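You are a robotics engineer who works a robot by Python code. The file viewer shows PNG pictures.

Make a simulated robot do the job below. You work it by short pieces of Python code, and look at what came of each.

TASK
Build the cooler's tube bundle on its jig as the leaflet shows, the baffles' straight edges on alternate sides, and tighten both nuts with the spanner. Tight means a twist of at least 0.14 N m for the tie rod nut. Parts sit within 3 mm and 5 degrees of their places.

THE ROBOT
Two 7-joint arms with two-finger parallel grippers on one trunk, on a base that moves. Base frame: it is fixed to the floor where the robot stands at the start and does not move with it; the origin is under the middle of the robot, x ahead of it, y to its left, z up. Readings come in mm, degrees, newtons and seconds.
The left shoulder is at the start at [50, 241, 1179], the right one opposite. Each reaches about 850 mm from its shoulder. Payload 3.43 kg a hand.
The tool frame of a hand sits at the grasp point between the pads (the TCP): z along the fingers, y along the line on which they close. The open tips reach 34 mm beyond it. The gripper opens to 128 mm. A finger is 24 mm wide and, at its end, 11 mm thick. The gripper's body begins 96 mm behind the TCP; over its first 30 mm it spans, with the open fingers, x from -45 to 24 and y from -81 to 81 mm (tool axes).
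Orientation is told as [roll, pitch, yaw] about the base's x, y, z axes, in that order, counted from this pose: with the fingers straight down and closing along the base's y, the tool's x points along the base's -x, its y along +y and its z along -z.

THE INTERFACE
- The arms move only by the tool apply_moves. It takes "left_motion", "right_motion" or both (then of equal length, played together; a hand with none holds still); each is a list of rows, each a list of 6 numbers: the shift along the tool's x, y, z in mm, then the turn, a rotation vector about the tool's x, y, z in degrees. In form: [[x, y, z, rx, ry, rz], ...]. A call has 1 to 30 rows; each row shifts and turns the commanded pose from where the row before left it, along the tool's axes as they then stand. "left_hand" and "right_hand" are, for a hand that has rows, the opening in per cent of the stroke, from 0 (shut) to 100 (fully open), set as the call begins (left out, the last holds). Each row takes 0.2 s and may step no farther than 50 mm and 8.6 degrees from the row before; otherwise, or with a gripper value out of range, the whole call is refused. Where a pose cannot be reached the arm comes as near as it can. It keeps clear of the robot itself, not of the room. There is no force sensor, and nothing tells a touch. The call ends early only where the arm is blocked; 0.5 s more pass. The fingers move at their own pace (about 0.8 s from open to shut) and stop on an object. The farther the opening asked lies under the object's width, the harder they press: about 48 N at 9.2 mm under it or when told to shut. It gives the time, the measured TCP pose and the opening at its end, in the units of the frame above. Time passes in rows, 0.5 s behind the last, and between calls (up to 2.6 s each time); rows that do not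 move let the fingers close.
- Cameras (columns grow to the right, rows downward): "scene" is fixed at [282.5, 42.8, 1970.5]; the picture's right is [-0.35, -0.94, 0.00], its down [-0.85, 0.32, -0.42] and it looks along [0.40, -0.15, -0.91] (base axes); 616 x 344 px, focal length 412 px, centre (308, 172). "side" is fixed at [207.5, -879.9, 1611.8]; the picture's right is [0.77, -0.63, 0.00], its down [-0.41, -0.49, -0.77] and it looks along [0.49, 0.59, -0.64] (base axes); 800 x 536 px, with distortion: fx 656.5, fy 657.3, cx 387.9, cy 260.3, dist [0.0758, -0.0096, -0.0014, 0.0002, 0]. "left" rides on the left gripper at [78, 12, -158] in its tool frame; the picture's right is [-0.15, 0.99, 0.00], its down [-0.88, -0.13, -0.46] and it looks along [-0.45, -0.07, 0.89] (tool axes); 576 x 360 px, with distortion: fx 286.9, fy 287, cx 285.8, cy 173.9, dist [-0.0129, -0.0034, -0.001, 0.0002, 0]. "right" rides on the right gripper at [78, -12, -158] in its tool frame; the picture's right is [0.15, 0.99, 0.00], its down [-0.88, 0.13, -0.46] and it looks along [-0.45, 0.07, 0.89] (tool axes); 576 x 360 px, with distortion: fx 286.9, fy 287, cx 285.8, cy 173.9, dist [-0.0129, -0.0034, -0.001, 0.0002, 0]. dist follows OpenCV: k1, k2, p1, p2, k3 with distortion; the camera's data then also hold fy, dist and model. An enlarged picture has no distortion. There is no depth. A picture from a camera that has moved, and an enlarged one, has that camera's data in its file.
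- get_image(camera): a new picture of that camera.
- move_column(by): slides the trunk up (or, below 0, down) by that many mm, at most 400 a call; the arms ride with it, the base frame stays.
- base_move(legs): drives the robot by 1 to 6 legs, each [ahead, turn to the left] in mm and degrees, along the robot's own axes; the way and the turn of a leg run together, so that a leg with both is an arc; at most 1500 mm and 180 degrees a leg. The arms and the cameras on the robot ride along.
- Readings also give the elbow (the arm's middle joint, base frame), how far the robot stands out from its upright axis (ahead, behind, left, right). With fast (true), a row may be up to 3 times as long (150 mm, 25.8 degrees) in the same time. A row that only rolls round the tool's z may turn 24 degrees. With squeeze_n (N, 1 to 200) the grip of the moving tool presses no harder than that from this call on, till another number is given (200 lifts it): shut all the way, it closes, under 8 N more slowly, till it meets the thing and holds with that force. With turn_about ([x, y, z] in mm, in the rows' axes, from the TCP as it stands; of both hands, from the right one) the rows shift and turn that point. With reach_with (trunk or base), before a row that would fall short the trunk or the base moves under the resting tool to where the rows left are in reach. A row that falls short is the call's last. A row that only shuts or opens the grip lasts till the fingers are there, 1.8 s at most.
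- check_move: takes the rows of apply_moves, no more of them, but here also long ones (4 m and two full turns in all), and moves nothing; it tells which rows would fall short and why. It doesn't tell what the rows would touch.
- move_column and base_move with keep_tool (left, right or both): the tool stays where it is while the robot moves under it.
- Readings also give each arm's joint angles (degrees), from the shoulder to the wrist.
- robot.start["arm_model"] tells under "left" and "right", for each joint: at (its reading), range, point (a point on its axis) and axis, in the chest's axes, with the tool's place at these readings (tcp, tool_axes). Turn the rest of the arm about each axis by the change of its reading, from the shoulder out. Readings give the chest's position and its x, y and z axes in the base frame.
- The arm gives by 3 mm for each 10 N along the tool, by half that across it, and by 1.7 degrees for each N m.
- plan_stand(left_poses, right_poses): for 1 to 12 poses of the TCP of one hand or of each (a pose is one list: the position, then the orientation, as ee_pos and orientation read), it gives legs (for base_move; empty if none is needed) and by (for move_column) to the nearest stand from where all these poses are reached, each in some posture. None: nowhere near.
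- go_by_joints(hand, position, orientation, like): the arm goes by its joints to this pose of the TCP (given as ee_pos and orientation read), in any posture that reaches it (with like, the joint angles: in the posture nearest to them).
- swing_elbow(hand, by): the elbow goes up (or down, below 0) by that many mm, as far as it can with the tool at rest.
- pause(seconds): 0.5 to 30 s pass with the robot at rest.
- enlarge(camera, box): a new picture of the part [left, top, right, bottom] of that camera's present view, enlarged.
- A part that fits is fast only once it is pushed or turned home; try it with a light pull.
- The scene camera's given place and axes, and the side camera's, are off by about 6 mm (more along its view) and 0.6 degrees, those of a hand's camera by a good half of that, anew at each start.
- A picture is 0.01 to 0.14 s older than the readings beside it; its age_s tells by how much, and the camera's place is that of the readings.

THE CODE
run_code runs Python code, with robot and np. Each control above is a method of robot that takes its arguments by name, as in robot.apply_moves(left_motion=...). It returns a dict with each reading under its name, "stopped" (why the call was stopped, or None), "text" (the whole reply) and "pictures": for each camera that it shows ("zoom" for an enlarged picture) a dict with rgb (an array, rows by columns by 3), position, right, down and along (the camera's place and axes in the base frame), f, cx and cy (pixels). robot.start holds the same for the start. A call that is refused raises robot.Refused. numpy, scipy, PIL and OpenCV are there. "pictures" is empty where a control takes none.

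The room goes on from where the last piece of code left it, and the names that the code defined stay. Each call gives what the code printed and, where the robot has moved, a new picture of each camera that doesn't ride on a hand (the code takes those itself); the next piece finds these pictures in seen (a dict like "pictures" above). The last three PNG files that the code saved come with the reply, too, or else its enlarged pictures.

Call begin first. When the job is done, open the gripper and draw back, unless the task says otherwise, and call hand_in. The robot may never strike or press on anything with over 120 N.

Request:
begin()

```text
The code runs in /workdir/runs/start0.
time_s: 0.0
left_ee_pos: [370.7, 29.9, 1252.1]
left_orientation: [0.0, 0.1, 0.1]
left_opening: 128.2
left_joint angles: [123.2, 12.5, -74.6, 79.8, -58.9, 115.2, -101.0]
left_elbow: [304.3, 288.1, 1349.9]
right_ee_pos: [397.3, -336.6, 1151.6]
right_orientation: [0.0, 0.0, 0.0]
right_opening: 128.1
right_joint angles: [-14.5, 134.0, 26.6, 101.4, -47.4, 87.3, -153.5]
right_elbow: [120.8, -457.9, 1391.4]
trunk travel left (down, up): [-350.0, 51.0]
robot x, y, heading: [0.6, 0.6, 0.1]
stands out: [444.0, 280.0, 356.0, 532.0]
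chest position: [-0.3, 1.1, 1177.9]
chest axes: [[1.0, 0.0, 0.0], [0.0, 1.0, 0.0], [0.0, 0.0, 1.0]]
at 0 s; pictures: scene, side
```

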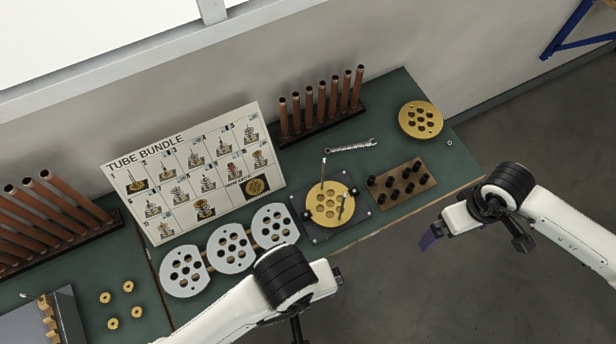

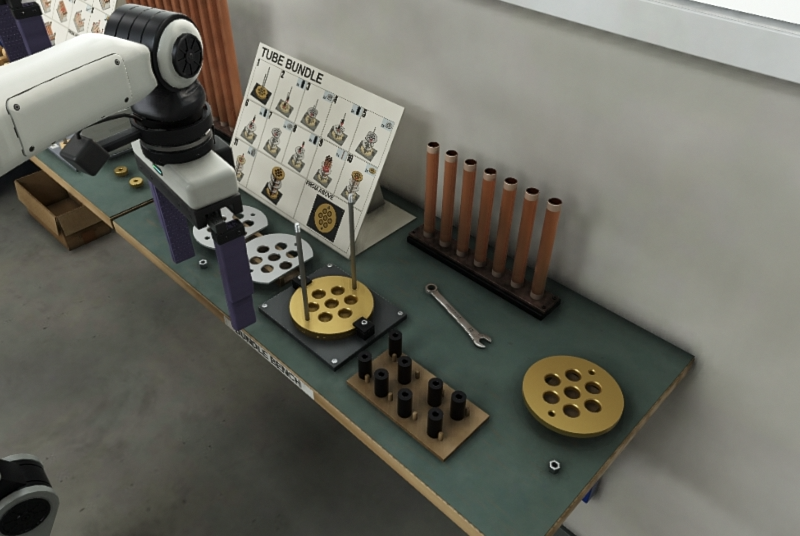

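```python
from PIL import Image
import json
def save(p,name,scale=1):
    im=Image.fromarray(np.asarray(p['rgb']).astype(np.uint8))
    if scale!=1: im=im.resize((int(im.width*scale),int(im.height*scale)),Image.LANCZOS)
    im.save(name)
print({k:v for k,v in robot.start.items() if k not in('pictures','text')})
r=robot.enlarge(camera='scene',box=[95,95,295,255]); print(r['text']); z1=r['pictures']['zoom']; print(z1['rgb'].shape, {k:v for k,v in z1.items() if k!='rgb'})
save(z1,'a.png')
r=robot.enlarge(camera='side',box=[220,30,420,270]); z2=r['pictures']['zoom']; print(z2['rgb'].shape)
save(z2,'b.png')
```

```text
{'stopped': None, 'time_s': 0.0, 'left_ee_pos': [370.7, 29.9, 1252.1], 'left_orientation': [0.0, 0.1, 0.1], 'left_opening': 128.2, 'left_joint angles': [123.2, 12.5, -74.6, 79.8, -58.9, 115.2, -101.0], 'left_elbow': [304.3, 288.1, 1349.9], 'right_ee_pos': [397.3, -336.6, 1151.6], 'right_orientation': [0.0, 0.0, 0.0], 'right_opening': 128.1, 'right_joint angles': [-14.5, 134.0, 26.6, 101.4, -47.4, 87.3, -153.5], 'right_elbow': [120.8, -457.9, 1391.4], 'trunk travel left (down, up)': [-350.0, 51.0], 'robot x, y, heading': [0.6, 0.6, 0.1], 'stands out': [444.0, 280.0, 356.0, 532.0], 'chest position': [-0.3, 1.1, 1177.9], 'chest axes': [[1.0, 0.0, 0.0], [0.0, 1.0, 0.0], [0.0, 0.0, 1.0]], 'arm_model': {'left': {'at': [123.24, 12.49, -74.61, 79.81, -58.89, 115.16, -100.98], 'range': [[-66.0, 170.0], [-23.0, 147.0], [-147.0, 147.0], [2.0, 144.0], [-164.0, 164.0], [-115.0, 115.0], [-172.0, 172.0]], 'point': [[50.0, 176.7, 0.0], [50.0, 241.1, 0.0], [125.9, 261.3, 49.8], [303.7, 289.4, 172.7], [336.3, 211.7, 222.9], [371.5, 30.5, 309.7], [371.5, 30.5, 254.7]], 'axis': [[0.0, -1.0, 0.0], [-0.5482, 0.0, 0.8363], [-0.8165, -0.2163, -0.5352], [0.5766, -0.2591, -0.7749], [-0.1729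, 0.8882, -0.4256], [0.9816, 0.191, -0.0002], [0.0001, 0.0005, 1.0]], 'slides': [False, False, False, False, False, False, False], 'tcp': [371.5, 30.4, 73.7], 'tool_axes': [[-1.0, -0.0005, 0.0001], [-0.0005, 1.0, -0.0005], [-0.0001, -0.0005, -1.0]]}, 'right': {'at': [-14.53, 133.95, 26.6, 101.38, -47.4, 87.31, -153.45], 'range': [[-66.0, 170.0], [-23.0, 147.0], [-147.0, 147.0], [2.0, 144.0], [-164.0, 164.0], [-115.0, 115.0], [-172.0, 172.0]], 'point': [[50.0, -176.8, 0.0], [50.0, -241.2, 0.0], [66.2, -308.1, 62.5], [122.9, -458.1, 210.0], [215.8, -428.1, 219.1], [398.1, -337.0, 209.6], [398.1, -337.0, 154.6]], 'axis': [[0.0, -1.0, 0.0], [-0.968, 0.0, 0.2509], [0.1742, -0.7199, 0.6719], [-0.2719, 0.6206, 0.7355], [0.8935, 0.4467, -0.0466], [-0.4471, 0.8945, 0.0003], [0.0001, 0.0004, -1.0]], 'slides': [False, False, False, False, False, False, False], 'tcp': [398.1, -336.9, -26.4], 'tool_axes': [[-1.0, -0.0002, -0.0001], [-0.0002, 1.0, 0.0004], [0.0001, 0.0004, -1.0]]}}}
2.15 times; it has an f, cx and cy of its own
(344, 616, 3) {'position': array([ 282.5,   42.8, 1970.5]), 'right': array([-0.3545, -0.9351,  0.    ]), 'down': array([-0.8474,  0.3212, -0.4228]), 'along': array([ 0.3953, -0.1499, -0.9062]), 'f': 886.5, 'cx': 551.0, 'cy': 165.6, 'age_s': 0.087}
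(538, 800, 3)
at 0 s; pictures: a.png, b.png
```

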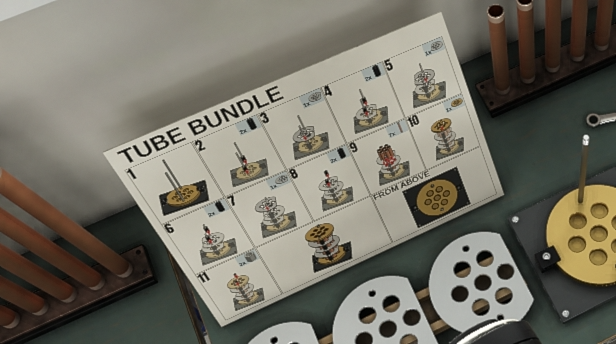

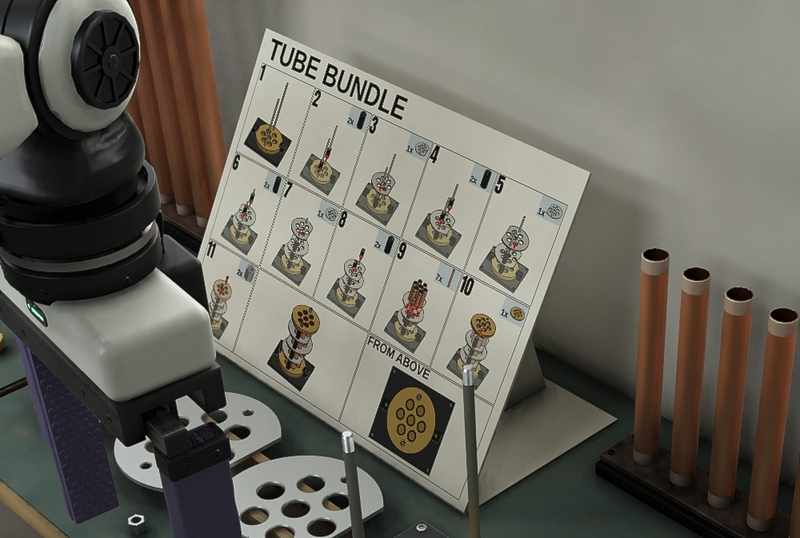

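```python
r=robot.enlarge(camera='side',box=[235,55,335,175]); save(r['pictures']['zoom'],'a.png')
r=robot.enlarge(camera='side',box=[300,80,400,200]); save(r['pictures']['zoom'],'b.png')
l=robot.get_image(camera='left')['pictures']['left']; rr=robot.get_image(camera='right')['pictures']['right']
print({k:v for k,v in l.items() if k!='rgb'})
Image.fromarray(np.vstack([l['rgb'],rr['rgb']])).save('c.png')
```

```text
{'position': array([ 294. ,   41.9, 1410. ]), 'right': array([ 0.1457,  0.9893, -0.    ]), 'down': array([ 0.8799, -0.1295,  0.4571]), 'along': array([ 0.4522, -0.0666, -0.8894]), 'f': 286.9, 'cx': 285.8, 'cy': 173.9, 'fy': 287.0, 'dist': array([-0.0129, -0.0034, -0.001 ,  0.0002,  0.    ]), 'model': 'radial', 'age_s': 0.102}
at 0 s; pictures: a.png, b.png, c.png
```

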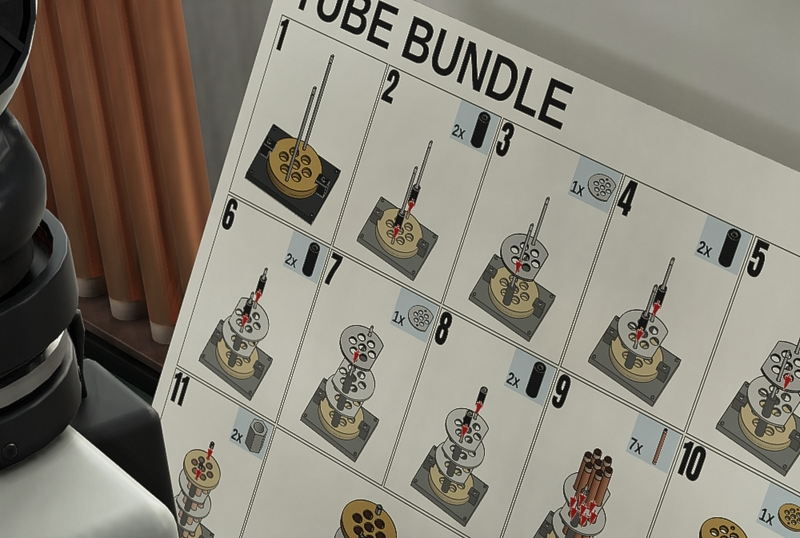

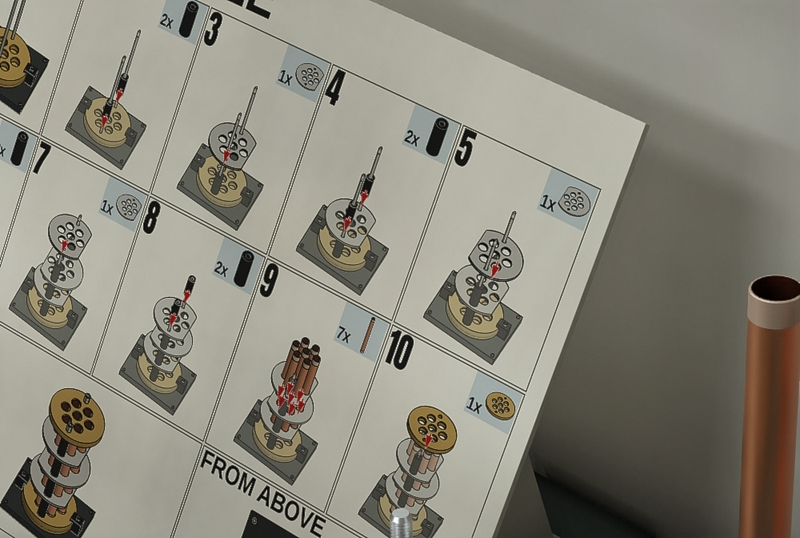

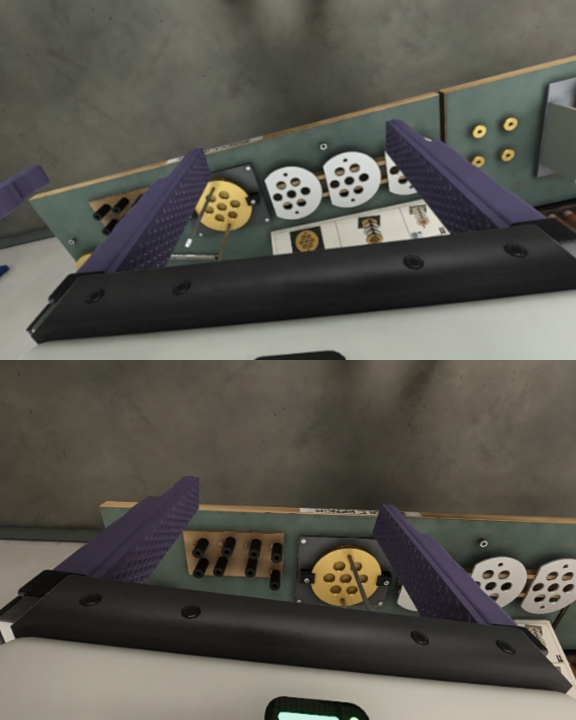

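```python
import cv2
S0=robot.start['pictures']
r=robot.enlarge(camera='side',box=[250,180,430,380]); zs_jig=r['pictures']['zoom']; save(zs_jig,'a.png')
r=robot.enlarge(camera='scene',box=[275,140,445,250]); zc_jig=r['pictures']['zoom']; save(zc_jig,'b.png',1.5)
r=robot.enlarge(camera='scene',box=[150,195,310,305]); zc_baf=r['pictures']['zoom']; save(zc_baf,'c.png',1.5)
```

```text
at 0 s; pictures: a.png, b.png, c.png
```

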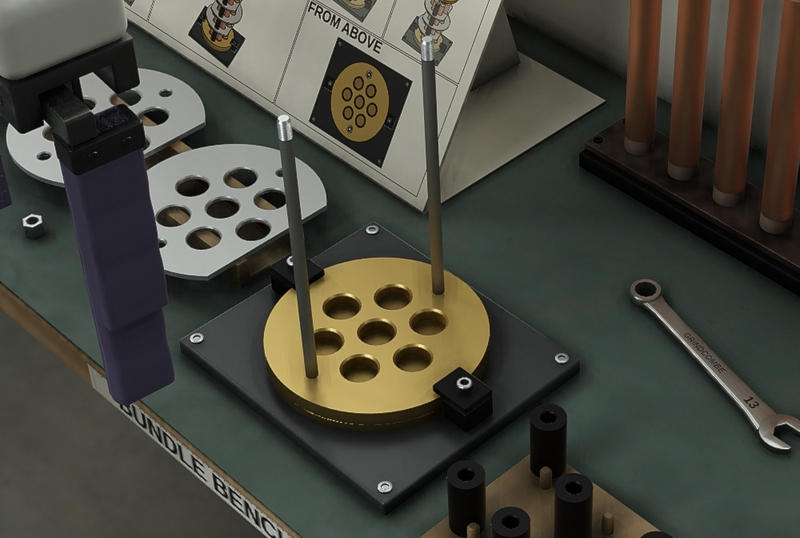

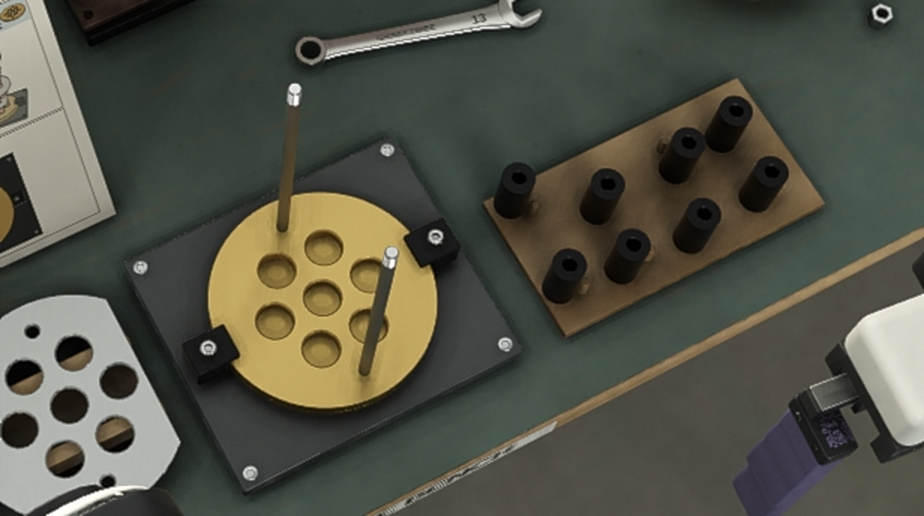

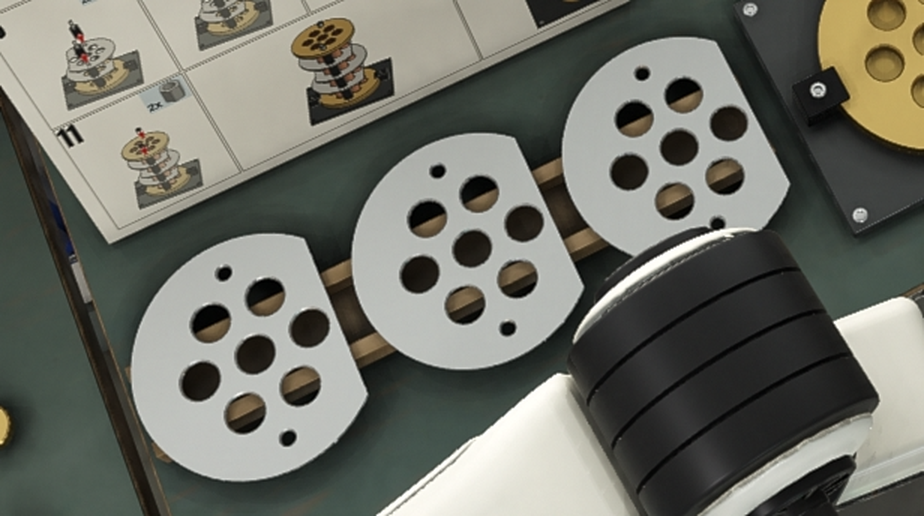

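```python
from scipy.spatial.transform import Rotation as Rot
from scipy.optimize import least_squares
np.set_printoptions(precision=2,suppress=True,linewidth=150)
def camR(p):
    M=np.array([p['right'],p['down'],p['along']],float).T
    U,_,V=np.linalg.svd(M); return U@V
def ray(p,u,v):
    fy=p.get('fy',p['f'])
    if p.get('dist') is not None:
        K=np.array([[p['f'],0,p['cx']],[0,fy,p['cy']],[0,0,1.]])
        x,y=cv2.undistortPoints(np.array([[[u,v]]],float),K,np.array(p['dist'],float))[0,0]
    else: x,y=(u-p['cx'])/p['f'],(v-p['cy'])/fy
    d=camR(p)@np.array([x,y,1.]); return np.array(p['position'],float),d/np.linalg.norm(d)
def proj(p,X):
    X=np.atleast_2d(np.array(X,float)); c=(X-np.array(p['position']))@camR(p)
    x,y=c[:,0]/c[:,2],c[:,1]/c[:,2]
    if p.get('dist') is not None:
        k1,k2,p1,p2,k3=p['dist']; r2=x*x+y*y; s=1+k1*r2+k2*r2*r2+k3*r2**3
        x,y=x*s+2*p1*x*y+p2*(r2+2*x*x), y*s+p1*(r2+2*y*y)+2*p2*x*y
    return np.stack([p['f']*x+p['cx'],p.get('fy',p['f'])*y+p['cy']],1)
def onz(p,u,v,z):
    o,d=ray(p,u,v); return o+d*(z-o[2])/d[2]
def tri(obs):
    A=np.zeros((3,3));b=np.zeros(3);rs=[]
    for p,u,v in obs:
        o,d=ray(p,u,v);M=np.eye(3)-np.outer(d,d);A+=M;b+=M@o;rs.append((o,M))
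    X=np.linalg.solve(A,b); return X,[round(float(np.linalg.norm(M@(X-o))),2) for o,M in rs]
for n,a,b in [('far rod top',(428,40),(294,90)),('near rod top',(283,119),(391,253)),('far rod base',(438,291),(283,229)),('near rod base',(311,376),(365,373)),('centre hole',(376,332),(322,298)),('scr1',(372,230),(140,267)),('scr2',(561,358),(387,150)),('scr3',(385,487),(505,344)),('scr4',(196,339),(250,473)),('spanner ring',(646,290),(310,50)),('spacer',(548,413),(517,174)),('spacer',(466,470),(569,261))]:
    print(n,tri([(zs_jig,*a),(zc_jig,b[0]/1.5,b[1]/1.5)]))
r=robot.enlarge(camera='side',box=[400,120,640,330]); zs_tub=r['pictures']['zoom']; save(zs_tub,'a.png')
r=robot.enlarge(camera='scene',box=[265,55,465,165]); zc_tub=r['pictures']['zoom']; save(zc_tub,'b.png',1.5)
r=robot.enlarge(camera='side',box=[330,310,640,490]); zs_sp=r['pictures']['zoom']; save(zs_sp,'c.png')
```

```text
far rod top (array([ 716.5 , -166.39, 1020.32]), [0.14, 0.14])
near rod top (array([ 607.38, -178.22, 1020.93]), [0.83, 0.83])
far rod base (array([ 716.44, -166.5 ,  820.21]), [0.61, 0.61])
near rod base (array([ 607.5 , -178.54,  819.42]), [1.35, 1.35])
centre hole (array([ 662.81, -172.04,  819.76]), [1.58, 1.58])
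scr1 (array([729.2 , -72.78, 805.81]), [1.29, 1.29])
scr2 (array([ 750.05, -254.74,  804.42]), [1.34, 1.34])
scr3 (array([ 597.39, -271.89,  804.14]), [2.07, 2.07])
scr4 (array([576.05, -89.93, 805.85]), [2.15, 2.15])
spanner ring (array([ 841.28, -236.45,  798.53]), [0.89, 0.89])
spacer (array([ 688.57, -315.68,  843.22]), [2.13, 2.13])
spacer (array([ 622.23, -321.08,  844.01]), [2.18, 2.18])
at 0 s; pictures: a.png, b.png, c.png
```

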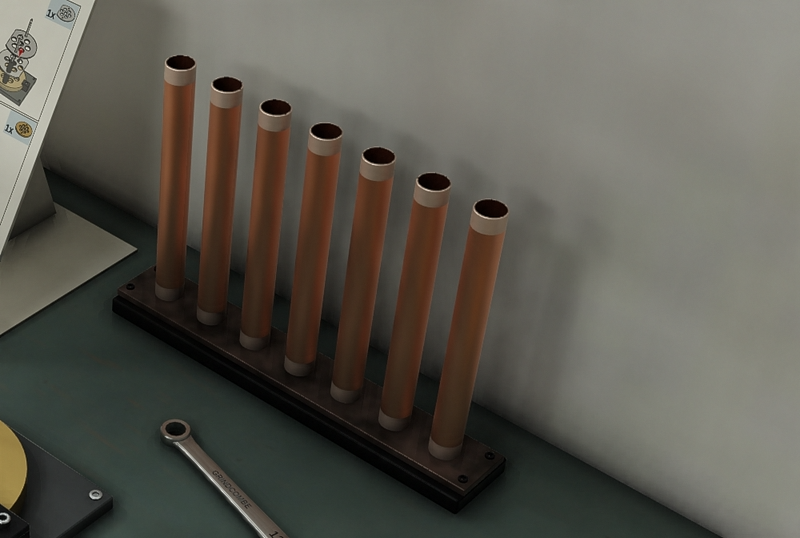

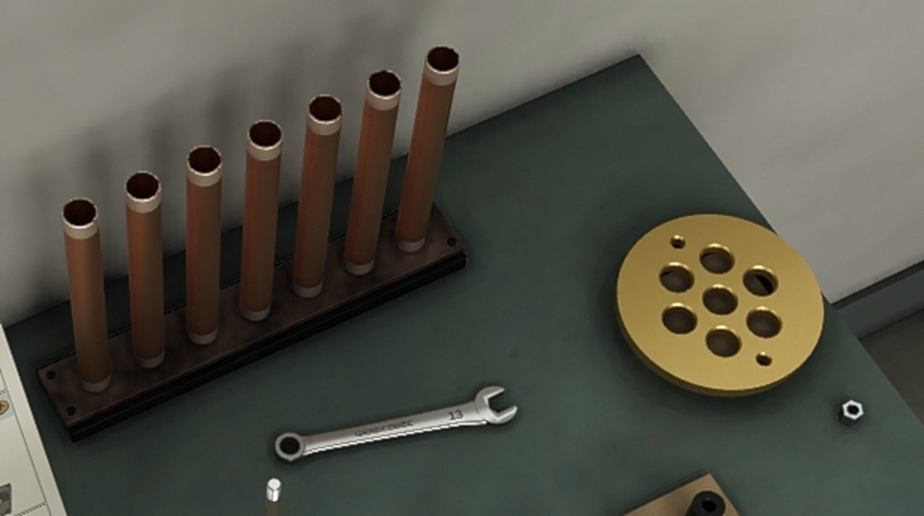

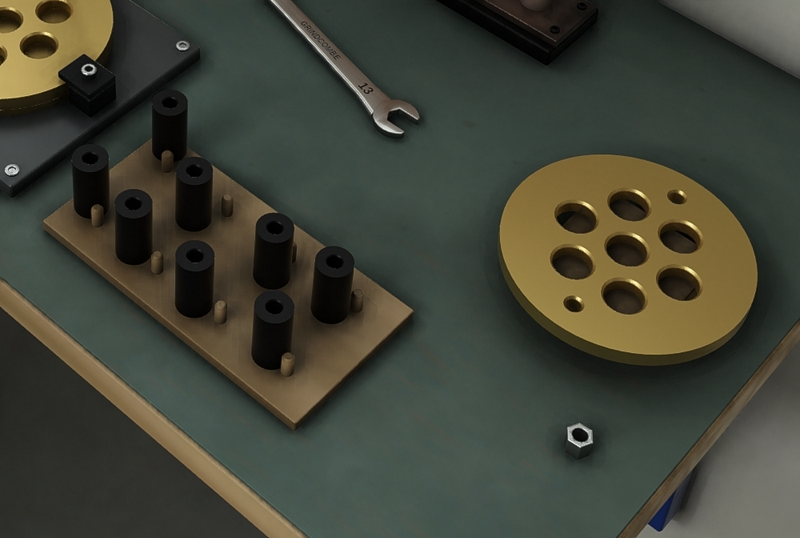

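```python
ts=[(180,62),(227,85),(275,107),(326,131),(379,156),(434,182),(491,208)]
tc=[(80,211),(143,185),(204,159),(265,133),(325,108),(384,83),(443,59)]
for a,b in zip(ts,tc): print('tube top',tri([(zs_tub,*a),(zc_tub,b[0]/1.5,b[1]/1.5)]))
print('rack scr',tri([(zs_tub,130,287),(zc_tub,71/1.5,411/1.5)]))
for n,a,b in [('sheet c',(626,248),(720,299)),('sheet far',(676,197),(678,241)),('sheet near',(573,303),(764,358)),('nut',(580,435),(853,409)),('spanner jaw',(397,120),(500,406))]:
    print(n,tri([(zs_sp,*a),(zc_tub,b[0]/1.5,b[1]/1.5)]))
sa=[(170,101),(90,156),(194,168),(133,200),(274,224),(195,251),(334,257),(273,303)]
sb=[(517,174),(569,261),(607,181),(631,241),(686,140),(703,211),(734,109),(771,169)]
for a,b in zip(sa,sb): print('spacer',tri([(zs_sp,*a),(zc_jig,b[0]/1.5,b[1]/1.5)]))
print('baffle1 c',tri([(zs_jig,222,208),(zc_baf,679/1.5,147/1.5)]))
print('baffle1 far',tri([(zs_jig,279,176),(zc_baf,642/1.5,73/1.5)]))
for u,v in [(679,147),(642,73),(717,223),(471,248),(438,171),(508,328),(255,354),(224,272),(288,438),(718,41),(790,184)]:
    print(onz(zc_baf,u/1.5,v/1.5,820))
print('nut2',onz(zs_jig,33,220,806))
r=robot.enlarge(camera='scene',box=[125,135,215,200]); save(r['pictures']['zoom'],'a.png',1.5)
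r=robot.enlarge(camera='scene',box=[185,110,275,175]); save(r['pictures']['zoom'],'b.png',1.5)
r=robot.enlarge(camera='side',box=[250,150,370,245]); save(r['pictures']['zoom'],'c.png')
```

```text
tube top (array([ 931.4 , -126.85, 1016.  ]), [0.03, 0.03])
tube top (array([ 936.55, -169.08, 1014.86]), [0.04, 0.04])
tube top (array([ 941.47, -210.57, 1014.88]), [0.11, 0.11])
tube top (array([ 946.8 , -252.8 , 1014.28]), [0.11, 0.11])
tube top (array([ 952.01, -294.95, 1013.55]), [0.27, 0.27])
tube top (array([ 957.26, -337.05, 1012.9 ]), [0.28, 0.28])
tube top (array([ 961.5 , -379.19, 1013.3 ]), [0.61, 0.61])
rack scr (array([ 913.99, -102.04,  812.4 ]), [0.55, 0.55])
sheet c (array([ 831.51, -560.6 ,  819.82]), [1.44, 1.44])
sheet far (array([ 886.02, -554.98,  819.73]), [1.51, 1.51])
sheet near (array([ 776.96, -566.7 ,  820.04]), [1.76, 1.76])
nut (array([ 727.49, -617.54,  797.51]), [1.9, 1.9])
spanner jaw (array([ 820.16, -388.4 ,  794.02]), [0.95, 0.95])
spacer (array([ 688.92, -316.13,  841.54]), [2.37, 2.37])
spacer (array([ 622.22, -321.39,  842.67]), [2.59, 2.59])
spacer (array([ 664.13, -367.78,  842.01]), [2.15, 2.15])
spacer (array([ 620.95, -363.9 ,  841.93]), [2.54, 2.54])
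spacer (array([ 672.89, -428.63,  840.45]), [2.09, 2.09])
spacer (array([ 623.78, -415.67,  842.2 ]), [2.01, 2.01])
spacer (array([ 682.31, -467.99,  840.61]), [1.62, 1.62])
spacer (array([ 634.51, -469.92,  841.21]), [2.41, 2.41])
baffle1 c (array([653.15,   0.49, 819.16]), [1.48, 1.48])
baffle1 far (array([706.21,   6.84, 818.2 ]), [2.78, 2.78])
[654.4    0.22 820.  ]
[708.45   6.3  820.  ]
[600.75  -5.82 820.  ]
[638.89 138.36 820.  ]
[692.42 143.79 820.  ]
[584.61 131.41 820.  ]
[622.86 275.56 820.  ]
[677.42 281.37 820.  ]
[568.7  269.14 820.  ]
[711.74 -45.51 820.  ]
[607.95 -55.78 820.  ]
nut2 [548.1   88.58 806.  ]
at 0 s; pictures: a.png, b.png, c.png
```

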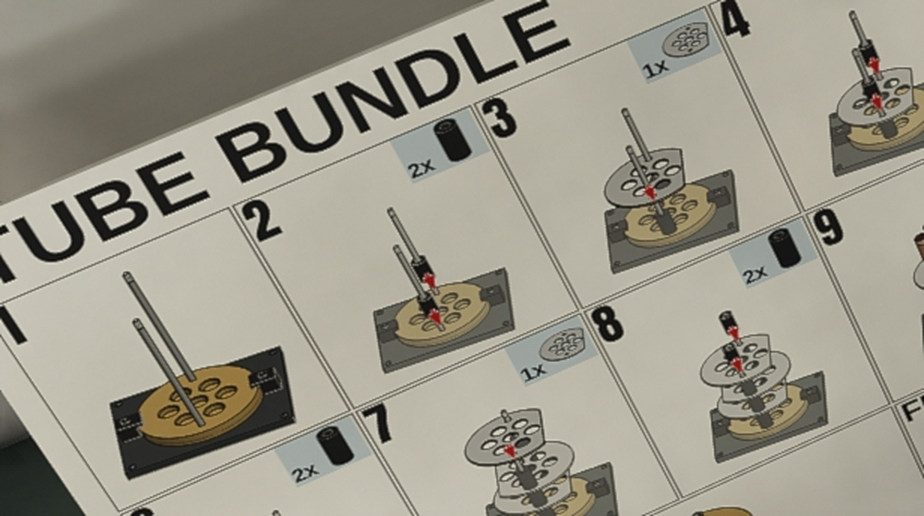

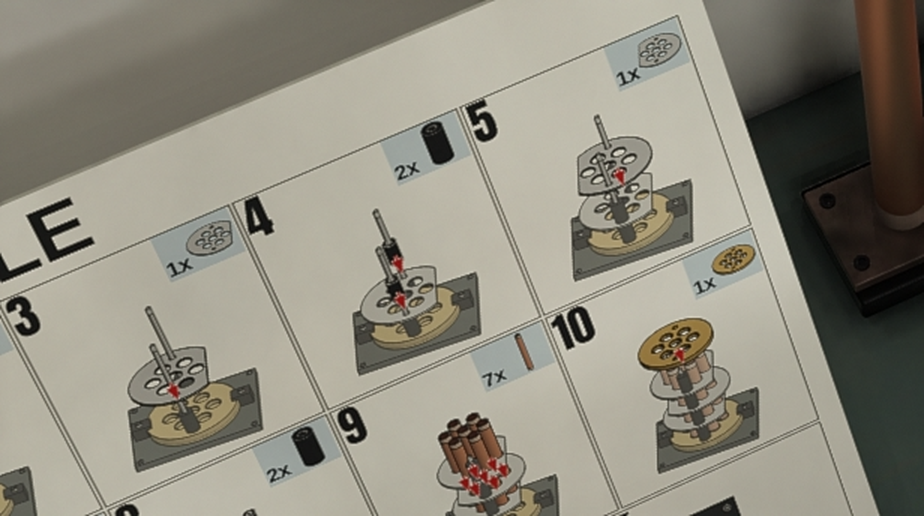

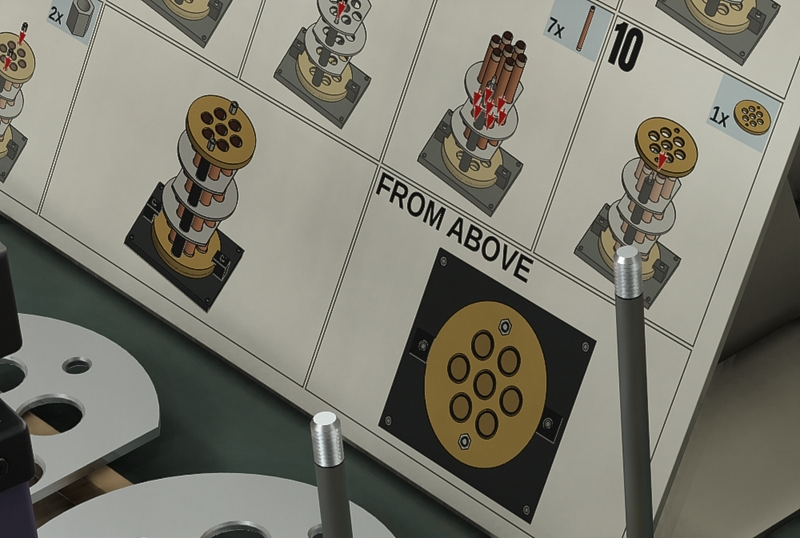

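```python
c=onz(zc_baf,255/1.5,354/1.5,820)
for u,v in [(131,380),(250,481),(270,233),(305,238),(367,394),(336,316)]:
    P=onz(zc_baf,u/1.5,v/1.5,820); print(P,np.linalg.norm(P-c))
c=onz(zc_tub,720/1.5,299/1.5,820)
for u,v in [(617,295),(824,305),(705,214),(717,258),(761,281),(703,299),(737,299)]:
    P=onz(zc_tub,u/1.5,v/1.5,820); print('sheet',P,np.linalg.norm(P-c))
sd=S0['side']; sc=S0['scene']
print('table', onz(sd,694,356,793), onz(sd,552,534,793), onz(sd,476,534,793), onz(sd,113,220,793), onz(sc,404,66,793), onz(sc,486,175,793))
r=robot.enlarge(camera='side',box=[110,110,290,340]); save(r['pictures']['zoom'],'a.png')
r=robot.enlarge(camera='scene',box=[400,150,560,270]); save(r['pictures']['zoom'],'b.png',1.5)
r=robot.enlarge(camera='right',box=[280,150,576,300]); save(r['pictures']['zoom'],'c.png',1.5)
```

```text
[633.83 347.25 820.  ] 72.52670606115456
[552.9  295.45 820.  ] 72.73823383608162
[691.01 249.76 820.  ] 72.8663184610537
[680.47 230.67 820.  ] 73.03105275182324
[576.84 219.76 820.  ] 72.32919901954585
[627.77 225.12 820.  ] 50.6758290047275
sheet [ 861.85 -494.46  820.  ] 72.80114891089646
sheet [ 802.4  -627.83  820.  ] 73.221449554145
sheet [ 901.51 -584.6   820.  ] 72.40757705996492
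sheet [ 864.56 -575.24  820.  ] 34.549827895917375
sheet [ 836.06 -595.56  820.  ] 34.418882910651185
sheet [ 837.23 -550.01  820.  ] 12.054237184903585
sheet [ 828.68 -572.56  820.  ] 12.054244118558048
table [1064.06 -626.38  793.  ] [ 646.41 -678.12  793.  ] [ 570.41 -617.04  793.  ] [474.4  344.12 793.  ] [1065.98 -621.89  793.  ] [ 588.28 -671.04  793.  ]
at 0 s; pictures: a.png, b.png, c.png
```

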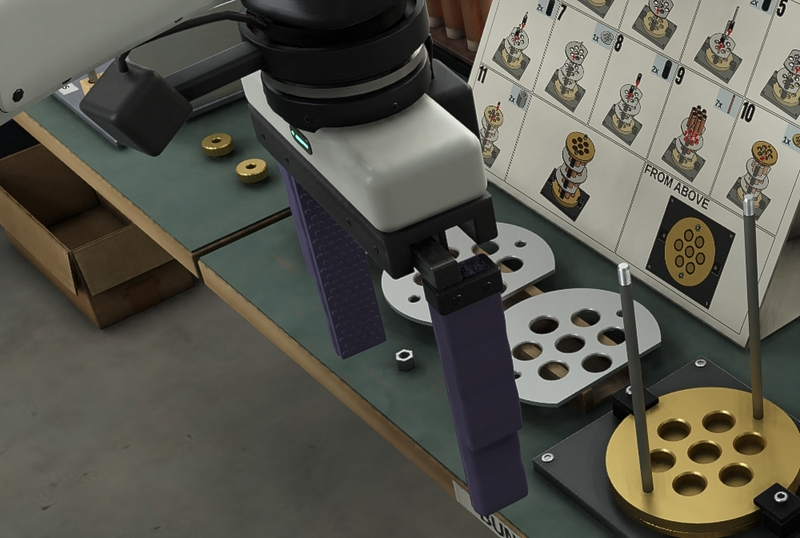

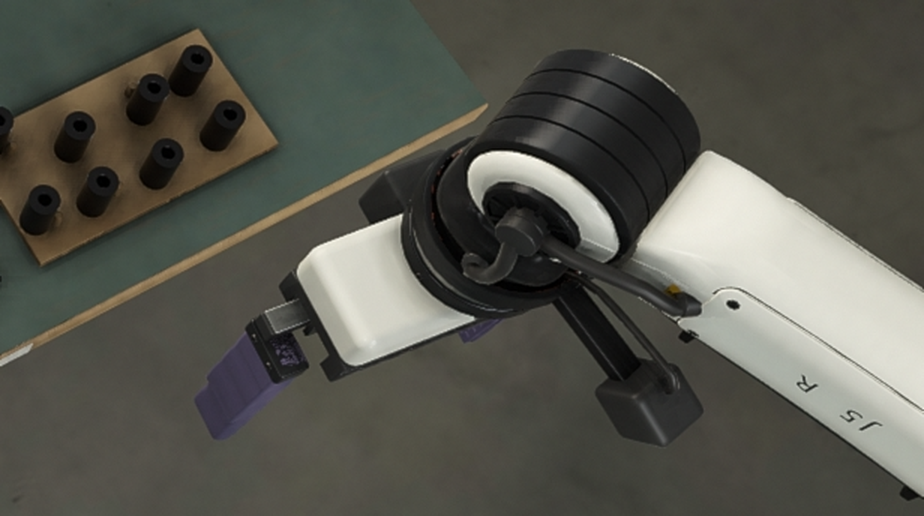

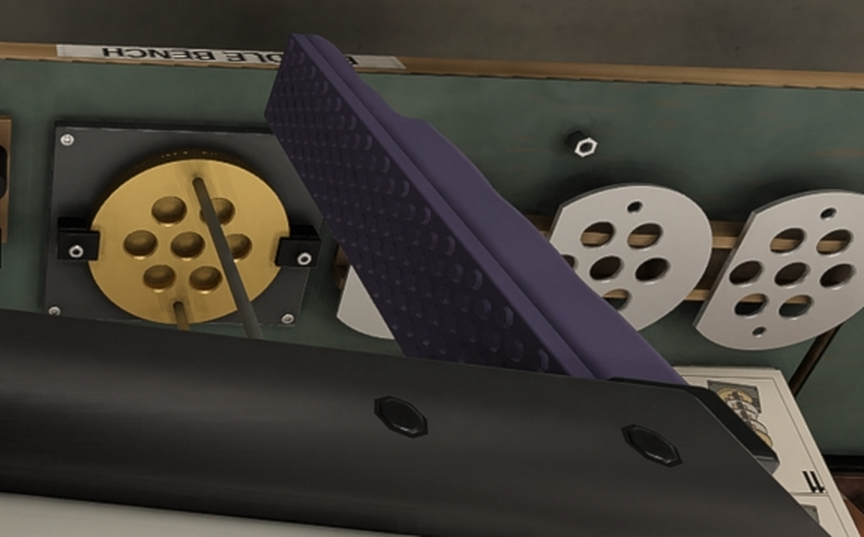

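```python
R0=np.diag([-1.,1,-1])
def o2R(o): return Rot.from_euler('xyz',o,degrees=True).as_matrix()@R0
def R2o(R): return Rot.from_matrix(R@R0).as_euler('xyz',degrees=True)
def Rz(a): return Rot.from_euler('z',a,degrees=True).as_matrix()
def Ry(a): return Rot.from_euler('y',a,degrees=True).as_matrix()
def Rx(a): return Rot.from_euler('x',a,degrees=True).as_matrix()
def RT(yaw=0,tilt=0,roll=0):
    # fingers tilted from straight down toward heading yaw; roll about tool z
    return Rz(yaw)@Ry(-tilt)@R0@Rz(roll)
def rv(R): return Rot.from_matrix(R).as_rotvec(degrees=True)
def vr(v): return Rot.from_rotvec(v,degrees=True).as_matrix()
ST={'last':robot.start}
CMD={h:[np.array(robot.start[h+'_ee_pos'],float),o2R(robot.start[h+'_orientation'])] for h in('left','right')}
LOG=[]
def upd(r):
    for k,v in r.items():
        if k not in('pictures',): ST[k]=v
    ST['last']=r
upd(robot.start)
def meas(h): return np.array(ST[h+'_ee_pos'],float),o2R(ST[h+'_orientation'])
def sync(h=None):
    for k in ([h] if h else ['left','right']): CMD[k]=list(meas(k))
def rows_between(p0,Ra,p1,Rb,step=30,astep=6,ease=True):
    d=np.linalg.norm(p1-p0); w=rv(Ra.T@Rb); a=np.linalg.norm(w)
    n=max(1,int(np.ceil(max(d/step,a/astep)-1e-9)))
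    if ease and n>=2:
        wts=np.array([0.35,0.7]+[1]*(n-1)+[0.7,0.35]) if n>2 else np.array([.5,1,.5])
        s=np.cumsum(wts)/wts.sum()
    else: s=np.arange(1,n+1)/n
    rows=[];p,R=p0,Ra
    for t in s:
        q=p0+(p1-p0)*t; Q=Ra@vr(w*t)
        rows.append([float(x) for x in np.r_[R.T@(q-p),rv(R.T@Q)]]); p,R=q,Q
    return rows
def apply_rows(h,rows,hand=None,sq=None,**kw):
    for i in range(0,len(rows),30):
        ch=rows[i:i+30]; a={h+'_motion':ch}
        if hand is not None and i==0: a[h+'_hand']=float(hand)
        if sq is not None and i==0: a['squeeze_n']=sq
        r=robot.apply_moves(**a,**kw); upd(r)
        p,R=CMD[h]
        for w in ch: p=p+R@np.array(w[:3]); R=R@vr(w[3:])
        CMD[h]=[p,R]
        LOG.append((h,p.copy(),R.copy(),*meas(h),r.get(h+'_joint angles')))
        if r['stopped']:
            print('STOPPED',r['stopped'],r['text']); sync(h); raise RuntimeError('stopped')
    return r
def err(h):
    p,R=meas(h); return p-CMD[h][0], rv(R@CMD[h][1].T)
def rep(h):
    e=err(h); print(h,'cmd',CMD[h][0],R2o(CMD[h][1]),'err',e[0],e[1],'open',ST[h+'_opening'],'J',ST[h+'_joint angles'],'chest',ST['chest position'][2])
def go(h,p=None,R=None,hand=None,sq=None,step=35,astep=7,v=True,via=(),**kw):
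    p0,Ra=CMD[h]; rows=[]
    for q,Q in list(via)+[(p,R)]:
        q=p0 if q is None else np.array(q,float); Q=Ra if Q is None else Q
        rows+=rows_between(p0,Ra,q,Q,step,astep); p0,Ra=q,Q
    r=apply_rows(h,rows,hand,sq,**kw)
    if v: rep(h)
    return r
def rel(h,d,**kw): return go(h,CMD[h][0]+np.array(d,float),**kw)
def chk(h,pts):
    p0,Ra=CMD[h]; rows=[]
    for q,Q in pts:
        q=np.array(q,float); Q=Ra if Q is None else Q
        rows.append([float(x) for x in np.r_[Ra.T@(q-p0),rv(Ra.T@Q)]]); p0,Ra=q,Q
    r=robot.check_move(**{h+'_motion':rows}); print(r['text']); return r
def grip(h,mm=None,sq=None,n=1,v=True):
    r=apply_rows(h,[[0.]*6]*n,hand=max(0,min(100,mm/1.28)),sq=sq)
    if v: print(h,'opening',ST[h+'_opening'])
    return r
def img(c):
    r=robot.get_image(camera=c); p=r['pictures'][c]; p['cam']=c
    if c in('left','right'): p['tp'],p['tR']=meas(c)
    return p
def zoom(c,box):
    r=robot.enlarge(camera=c,box=[int(round(b)) for b in box]); p=r['pictures']['zoom']; p['cam']=c
    if c in('left','right'): p['tp'],p['tR']=meas(c)
    return p
chk('right',[([397,-336,1100],RT(0,-40))])
r=go('right',[380,-336,1120],RT(0,-35))
print(r['text'])
p=img('right'); save(p,'a.png',1.5); print({k:v for k,v in p.items() if k!='rgb'})
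```

```text
every row is in reach
right cmd [ 380. -336. 1120.] [ 0. 35.  0.] err [0.  0.2 1.9] [-0.  -0.1 -0.1] open 128.1 J [-42.3, 141.8, 35.8, 79.4, -38.5, 113.1, -158.4] chest 1178.7
time_s: 1.9
left_ee_pos: [370.8, 29.8, 1252.1]
left_orientation: [0.0, 0.1, 0.1]
left_opening: 128.2
left_joint angles: [123.3, 12.4, -74.6, 79.7, -58.9, 115.2, -101.0]
left_elbow: [304.3, 288.1, 1349.9]
right_ee_pos: [380.0, -335.8, 1121.9]
right_orientation: [0.0, 34.9, -0.1]
right_opening: 128.1
right_joint angles: [-42.3, 141.8, 35.8, 79.4, -38.5, 113.1, -158.4]
right_elbow: [232.5, -424.2, 1352.2]
right joints allow a turn about the tool's z of: [330.0, -10.0]
trunk travel left (down, up): [-350.0, 51.0]
robot x, y, heading: [0.6, 0.6, 0.1]
stands out: [572.0, 280.0, 356.0, 495.0]
chest position: [-0.5, 0.0, 1178.7]
chest axes: [[1.0, 0.0, -0.0001], [0.0, 1.0, 0.0], [0.0001, 0.0, 1.0]]
{'position': array([ 407.1, -347.9, 1295.5]), 'right': array([-0.12,  0.99,  0.08]), 'down': array([ 0.98,  0.13, -0.13]), 'along': array([-0.14,  0.07, -0.99]), 'f': 286.9, 'cx': 285.8, 'cy': 173.9, 'fy': 287.0, 'dist': array([-0.01, -0.  , -0.  ,  0.  ,  0.  ]), 'model': 'radial', 'age_s': 0.088, 'cam': 'right', 'tp': array([ 380. , -335.8, 1121.9]), 'tR': array([[-0.82,  0.  , -0.57],
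       [ 0.  ,  1.  ,  0.  ],
       [ 0.57,  0.  , -0.82]])}
at 2 s; pictures: scene, side, a.png
```

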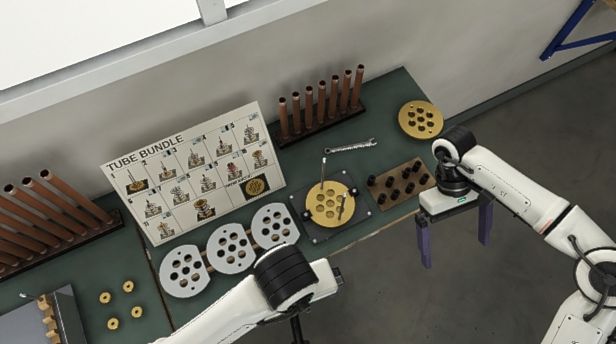

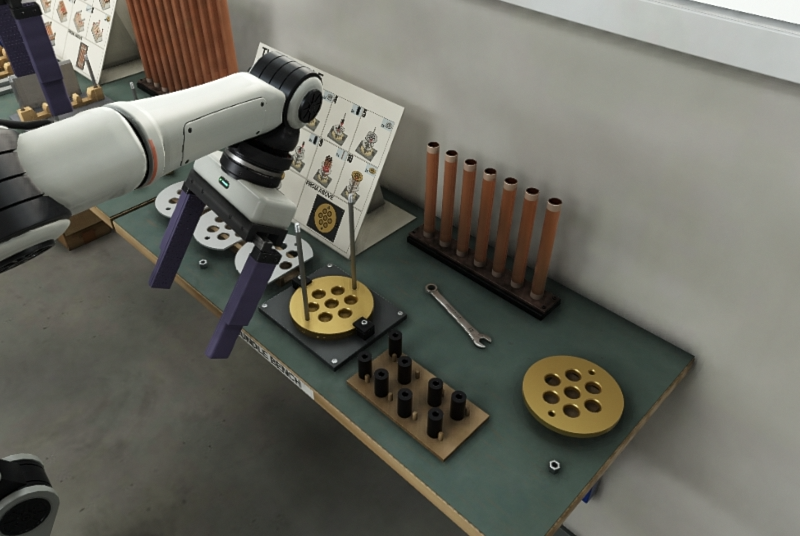

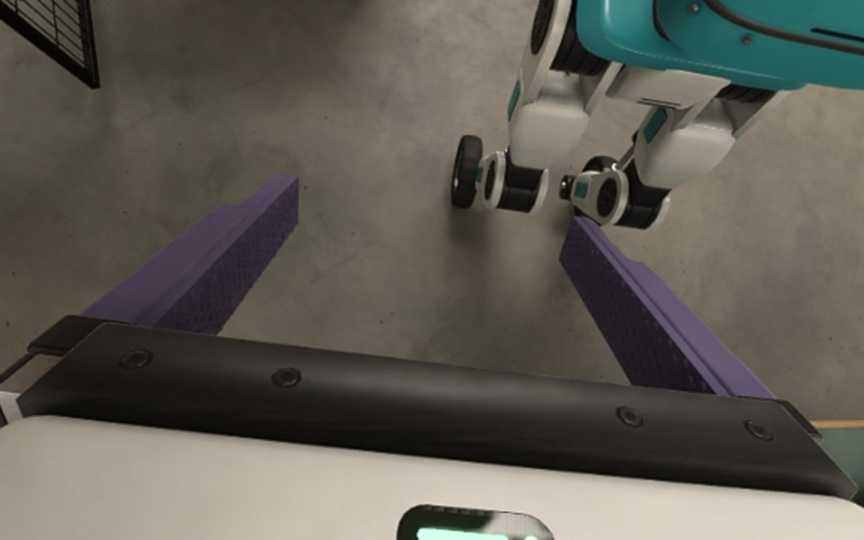

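```python
pb=p
for z in (700,800,900,1000,1100): print(z,onz(pb,800/1.5,88/1.5,z),onz(pb,590/1.5,55/1.5,z))
for z in (0,100,200,300): print(z,onz(pb,465/1.5,207/1.5,z),onz(pb,520/1.5,211/1.5,z),onz(pb,650/1.5,228/1.5,z))
print(onz(pb,97/1.5,87/1.5,0))
upd(robot.pause(seconds=1)); rep('right')
upd(robot.pause(seconds=1)); rep('right')
r=go('right',[380,-300,1100],RT(-60,-45))
p=img('right'); save(p,'a.png',1.5); pb2=p
for pose in ([947,-250,1030,0,0,6],[961,-379,1030,0,0,6],[947,-250,1030,0,-20,6],[947,-250,1030,0,-35,6]):
    print(robot.plan_stand(right_poses=[pose])['text'])
```

```text
700 [-35.75 257.51 700.  ] [-28.96 -98.04 700.  ]
800 [ 38.62 155.84 800.  ] [  44.26 -140.    800.  ]
900 [112.98  54.18 900.  ] [ 117.49 -181.96  900.  ]
1000 [ 187.35  -47.48 1000.  ] [ 190.72 -223.91 1000.  ]
1100 [ 261.72 -149.15 1100.  ] [ 263.94 -265.87 1100.  ]
0 [  42.02 -170.13   -0.  ] [30.21  4.75  0.  ] [ 25.97 435.18   0.  ]
100 [  70.2  -183.85  100.  ] [ 59.3  -22.47 100.  ] [ 55.39 374.73 100.  ]
200 [  98.38 -197.57  200.  ] [ 88.39 -49.69 200.  ] [ 84.8  314.29 200.  ]
300 [ 126.56 -211.29  300.  ] [117.48 -76.91 300.  ] [114.22 253.84 300.  ]
[ -172.5  -1332.33     0.  ]
right cmd [ 380. -336. 1120.] [ 0. 35.  0.] err [-0.2  0.1  2.1] [-0.08 -0.2  -0.04] open 128.1 J [-42.2, 141.8, 35.8, 79.5, -38.5, 113.1, -158.3] chest 1178.7
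right cmd [ 380. -336. 1120.] [ 0. 35.  0.] err [-0.2  0.1  2. ] [-0.08 -0.2  -0.04] open 128.1 J [-42.2, 141.8, 35.8, 79.5, -38.5, 113.1, -158.3] chest 1178.7
right cmd [ 380. -300. 1100.] [  0.  45. -60.] err [-0.1  0.   1.8] [-0.1  -0.22 -0.04] open 128.1 J [-33.9, 126.3, 23.3, 87.2, -16.8, 93.3, -112.2] chest 1178.7
legs: [[0.0, -14.0], [309.2, 0.0], [0.0, 44.0]]
by: 0.0
legs: [[0.0, -31.0], [437.3, 0.0], [0.0, 46.0]]
by: 0.0
legs: [[0.0, -21.8], [403.9, 0.0], [0.0, 21.8]]
by: 0.0
legs: [[300.0, 0.0]]
by: 0.0
at 7 s; pictures: scene, side, a.png
```

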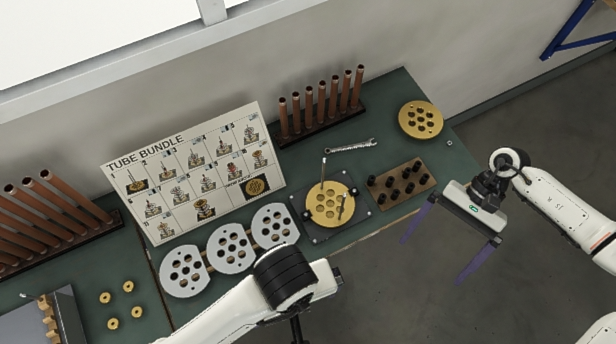

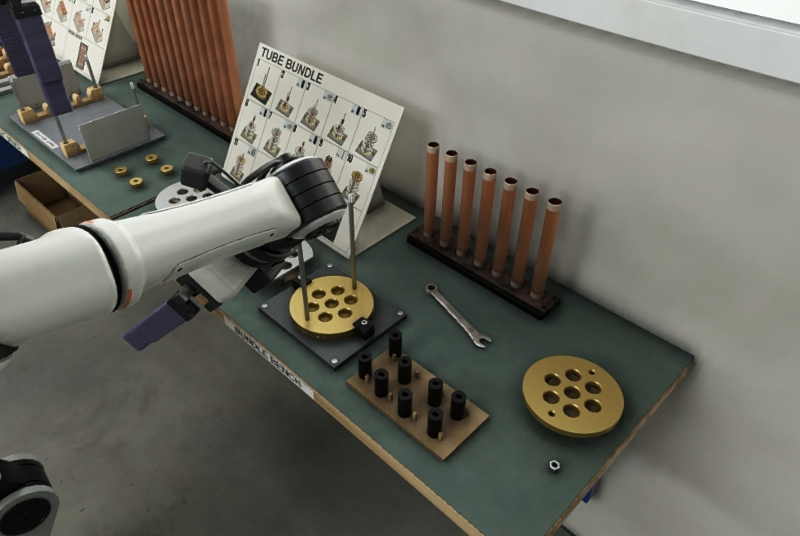

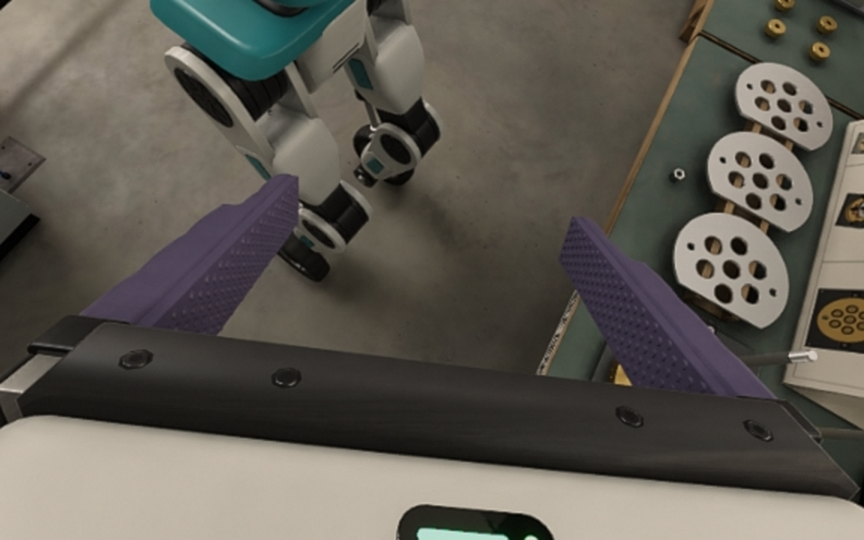

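```python
go('right',[380,-330,1200],RT(0,0))
go('right',[400,-330,1200],RT(0,30,180-1e-3),astep=8)
print(ST['text'])
go('left',[380,150,1230],RT(0,20,0))
print(ST['text'])
```

```text
right cmd [ 380. -330. 1200.] [ 0.  0. -0.] err [ 1.6 -1.2  1.6] [-0.  -0.1 -0.2] open 128.1 J [-15.0, 130.6, 37.9, 98.1, -48.3, 98.9, -149.2] chest 1178.7
right cmd [ 400. -330. 1200.] [   0.   30. -180.] err [ 1.1 -0.6  1.2] [-0.35 -0.1  -0.  ] open 128.1 J [14.9, 133.7, 10.8, 120.7, -55.6, 63.4, 32.5] chest 1179.1
time_s: 15.5
left_ee_pos: [370.8, 30.3, 1252.1]
left_orientation: [0.0, 0.1, 0.1]
left_opening: 128.2
left_joint angles: [123.3, 12.5, -74.6, 79.8, -58.9, 115.2, -101.0]
left_elbow: [304.3, 288.1, 1349.9]
right_ee_pos: [401.1, -330.6, 1201.2]
right_orientation: [0.4, 30.1, -179.8]
right_opening: 128.1
right_joint angles: [14.9, 133.7, 10.8, 120.7, -55.6, 63.4, 32.5]
right_elbow: [13.6, -463.1, 1392.7]
right joints allow a turn about the tool's z of: [150.0, -210.0]
trunk travel left (down, up): [-350.0, 51.0]
robot x, y, heading: [0.6, 0.6, 0.1]
stands out: [429.0, 280.0, 356.0, 536.0]
chest position: [-0.6, 0.3, 1179.1]
chest axes: [[1.0, 0.0, 0.0], [0.0, 1.0, -0.0004], [0.0, 0.0004, 1.0]]
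left cmd [ 380.  150. 1230.] [ -0. -20.   0.] err [-0.2  0.5 -2.2] [-0.38 -0.2  -0.24] open 128.2 J [132.9, 40.5, -84.5, 111.0, -66.1, 101.8, -106.2] chest 1179.2
time_s: 17.3
left_ee_pos: [379.8, 150.5, 1227.8]
left_orientation: [-0.4, -20.2, -0.1]
left_opening: 128.2
left_joint angles: [132.9, 40.5, -84.5, 111.0, -66.1, 101.8, -106.2]
left_elbow: [229.9, 428.0, 1347.1]
right_ee_pos: [401.0, -330.7, 1201.2]
right_orientation: [0.3, 30.1, -179.6]
right_opening: 128.1
right_joint angles: [14.9, 133.6, 10.7, 120.6, -55.5, 63.4, 32.2]
right_elbow: [13.6, -463.1, 1392.7]
left joints allow a turn about the tool's z of: [70.0, -290.0]
trunk travel left (down, up): [-350.0, 51.0]
robot x, y, heading: [0.6, 0.6, 0.1]
stands out: [429.0, 280.0, 488.0, 537.0]
chest position: [-0.6, 0.3, 1179.2]
chest axes: [[1.0, 0.0, 0.0], [0.0, 1.0, -0.0003], [0.0, 0.0003, 1.0]]
at 17 s; pictures: scene, side
```

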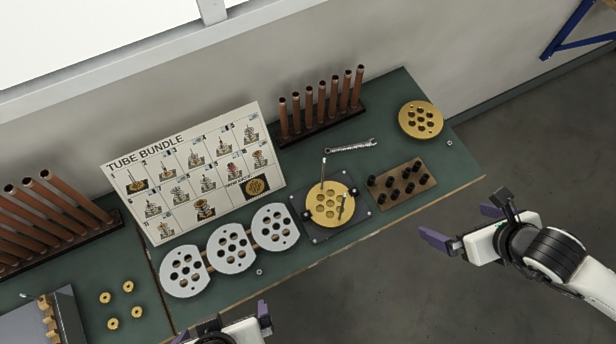

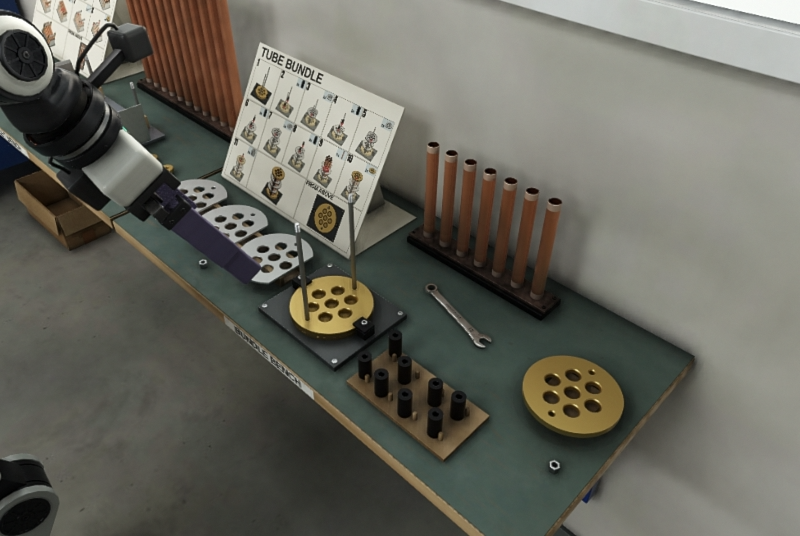

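```python
REF={}
def tiles(c,xs,ys,w,h):
    return [zoom(c,[x,y,x+w,y+h]) for y in ys for x in xs]
REF['scene']=tiles('scene',[100,185,270,355],[55,100,145,190,235],103,58)
REF['side']=tiles('side',[170,280,390,500],[40,115,190,265,340,415],134,90)
REF['scene_full']=img('scene'); REF['side_full']=img('side')
go('left',[380,150,1200],RT(0,30,-90),astep=8,v=False)
go('left',[400,150,1200],RT(0,30,180),astep=8)
r=robot.base_move(legs=[[200,0]]); upd(r); print(r['text']); sync()
l=img('left'); rr=img('right')
Image.fromarray(np.vstack([l['rgb'],rr['rgb']])).save('c.png')
```

```text
left cmd [ 400.  150. 1200.] [   0.   30. -180.] err [2.3 0.2 0.2] [-0.09 -0.1   0.15] open 128.2 J [146.2, 42.1, -104.0, 120.7, -71.4, 83.9, 75.4] chest 1180.0
time_s: 26.1
left_ee_pos: [607.1, 148.4, 1199.6]
left_orientation: [0.0, 30.0, 179.9]
left_opening: 128.2
left_joint angles: [146.3, 42.1, -103.9, 120.8, -71.4, 83.9, 75.4]
left_elbow: [394.9, 428.2, 1378.3]
right_ee_pos: [604.5, -331.9, 1200.2]
right_orientation: [0.1, 29.9, -180.0]
right_opening: 128.1
right_joint angles: [14.8, 133.5, 10.6, 120.6, -55.5, 63.4, 32.2]
right_elbow: [217.8, -465.0, 1396.3]
trunk travel left (down, up): [-351.0, 50.0]
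robot x, y, heading: [203.6, -1.0, -0.3]
stands out: [429.0, 280.0, 499.0, 537.0]
chest position: [203.3, -0.5, 1180.0]
chest axes: [[1.0, -0.003, -0.0005], [0.003, 1.0, 0.0], [0.0005, 0.0, 1.0]]
at 26 s; pictures: scene, side, c.png
```

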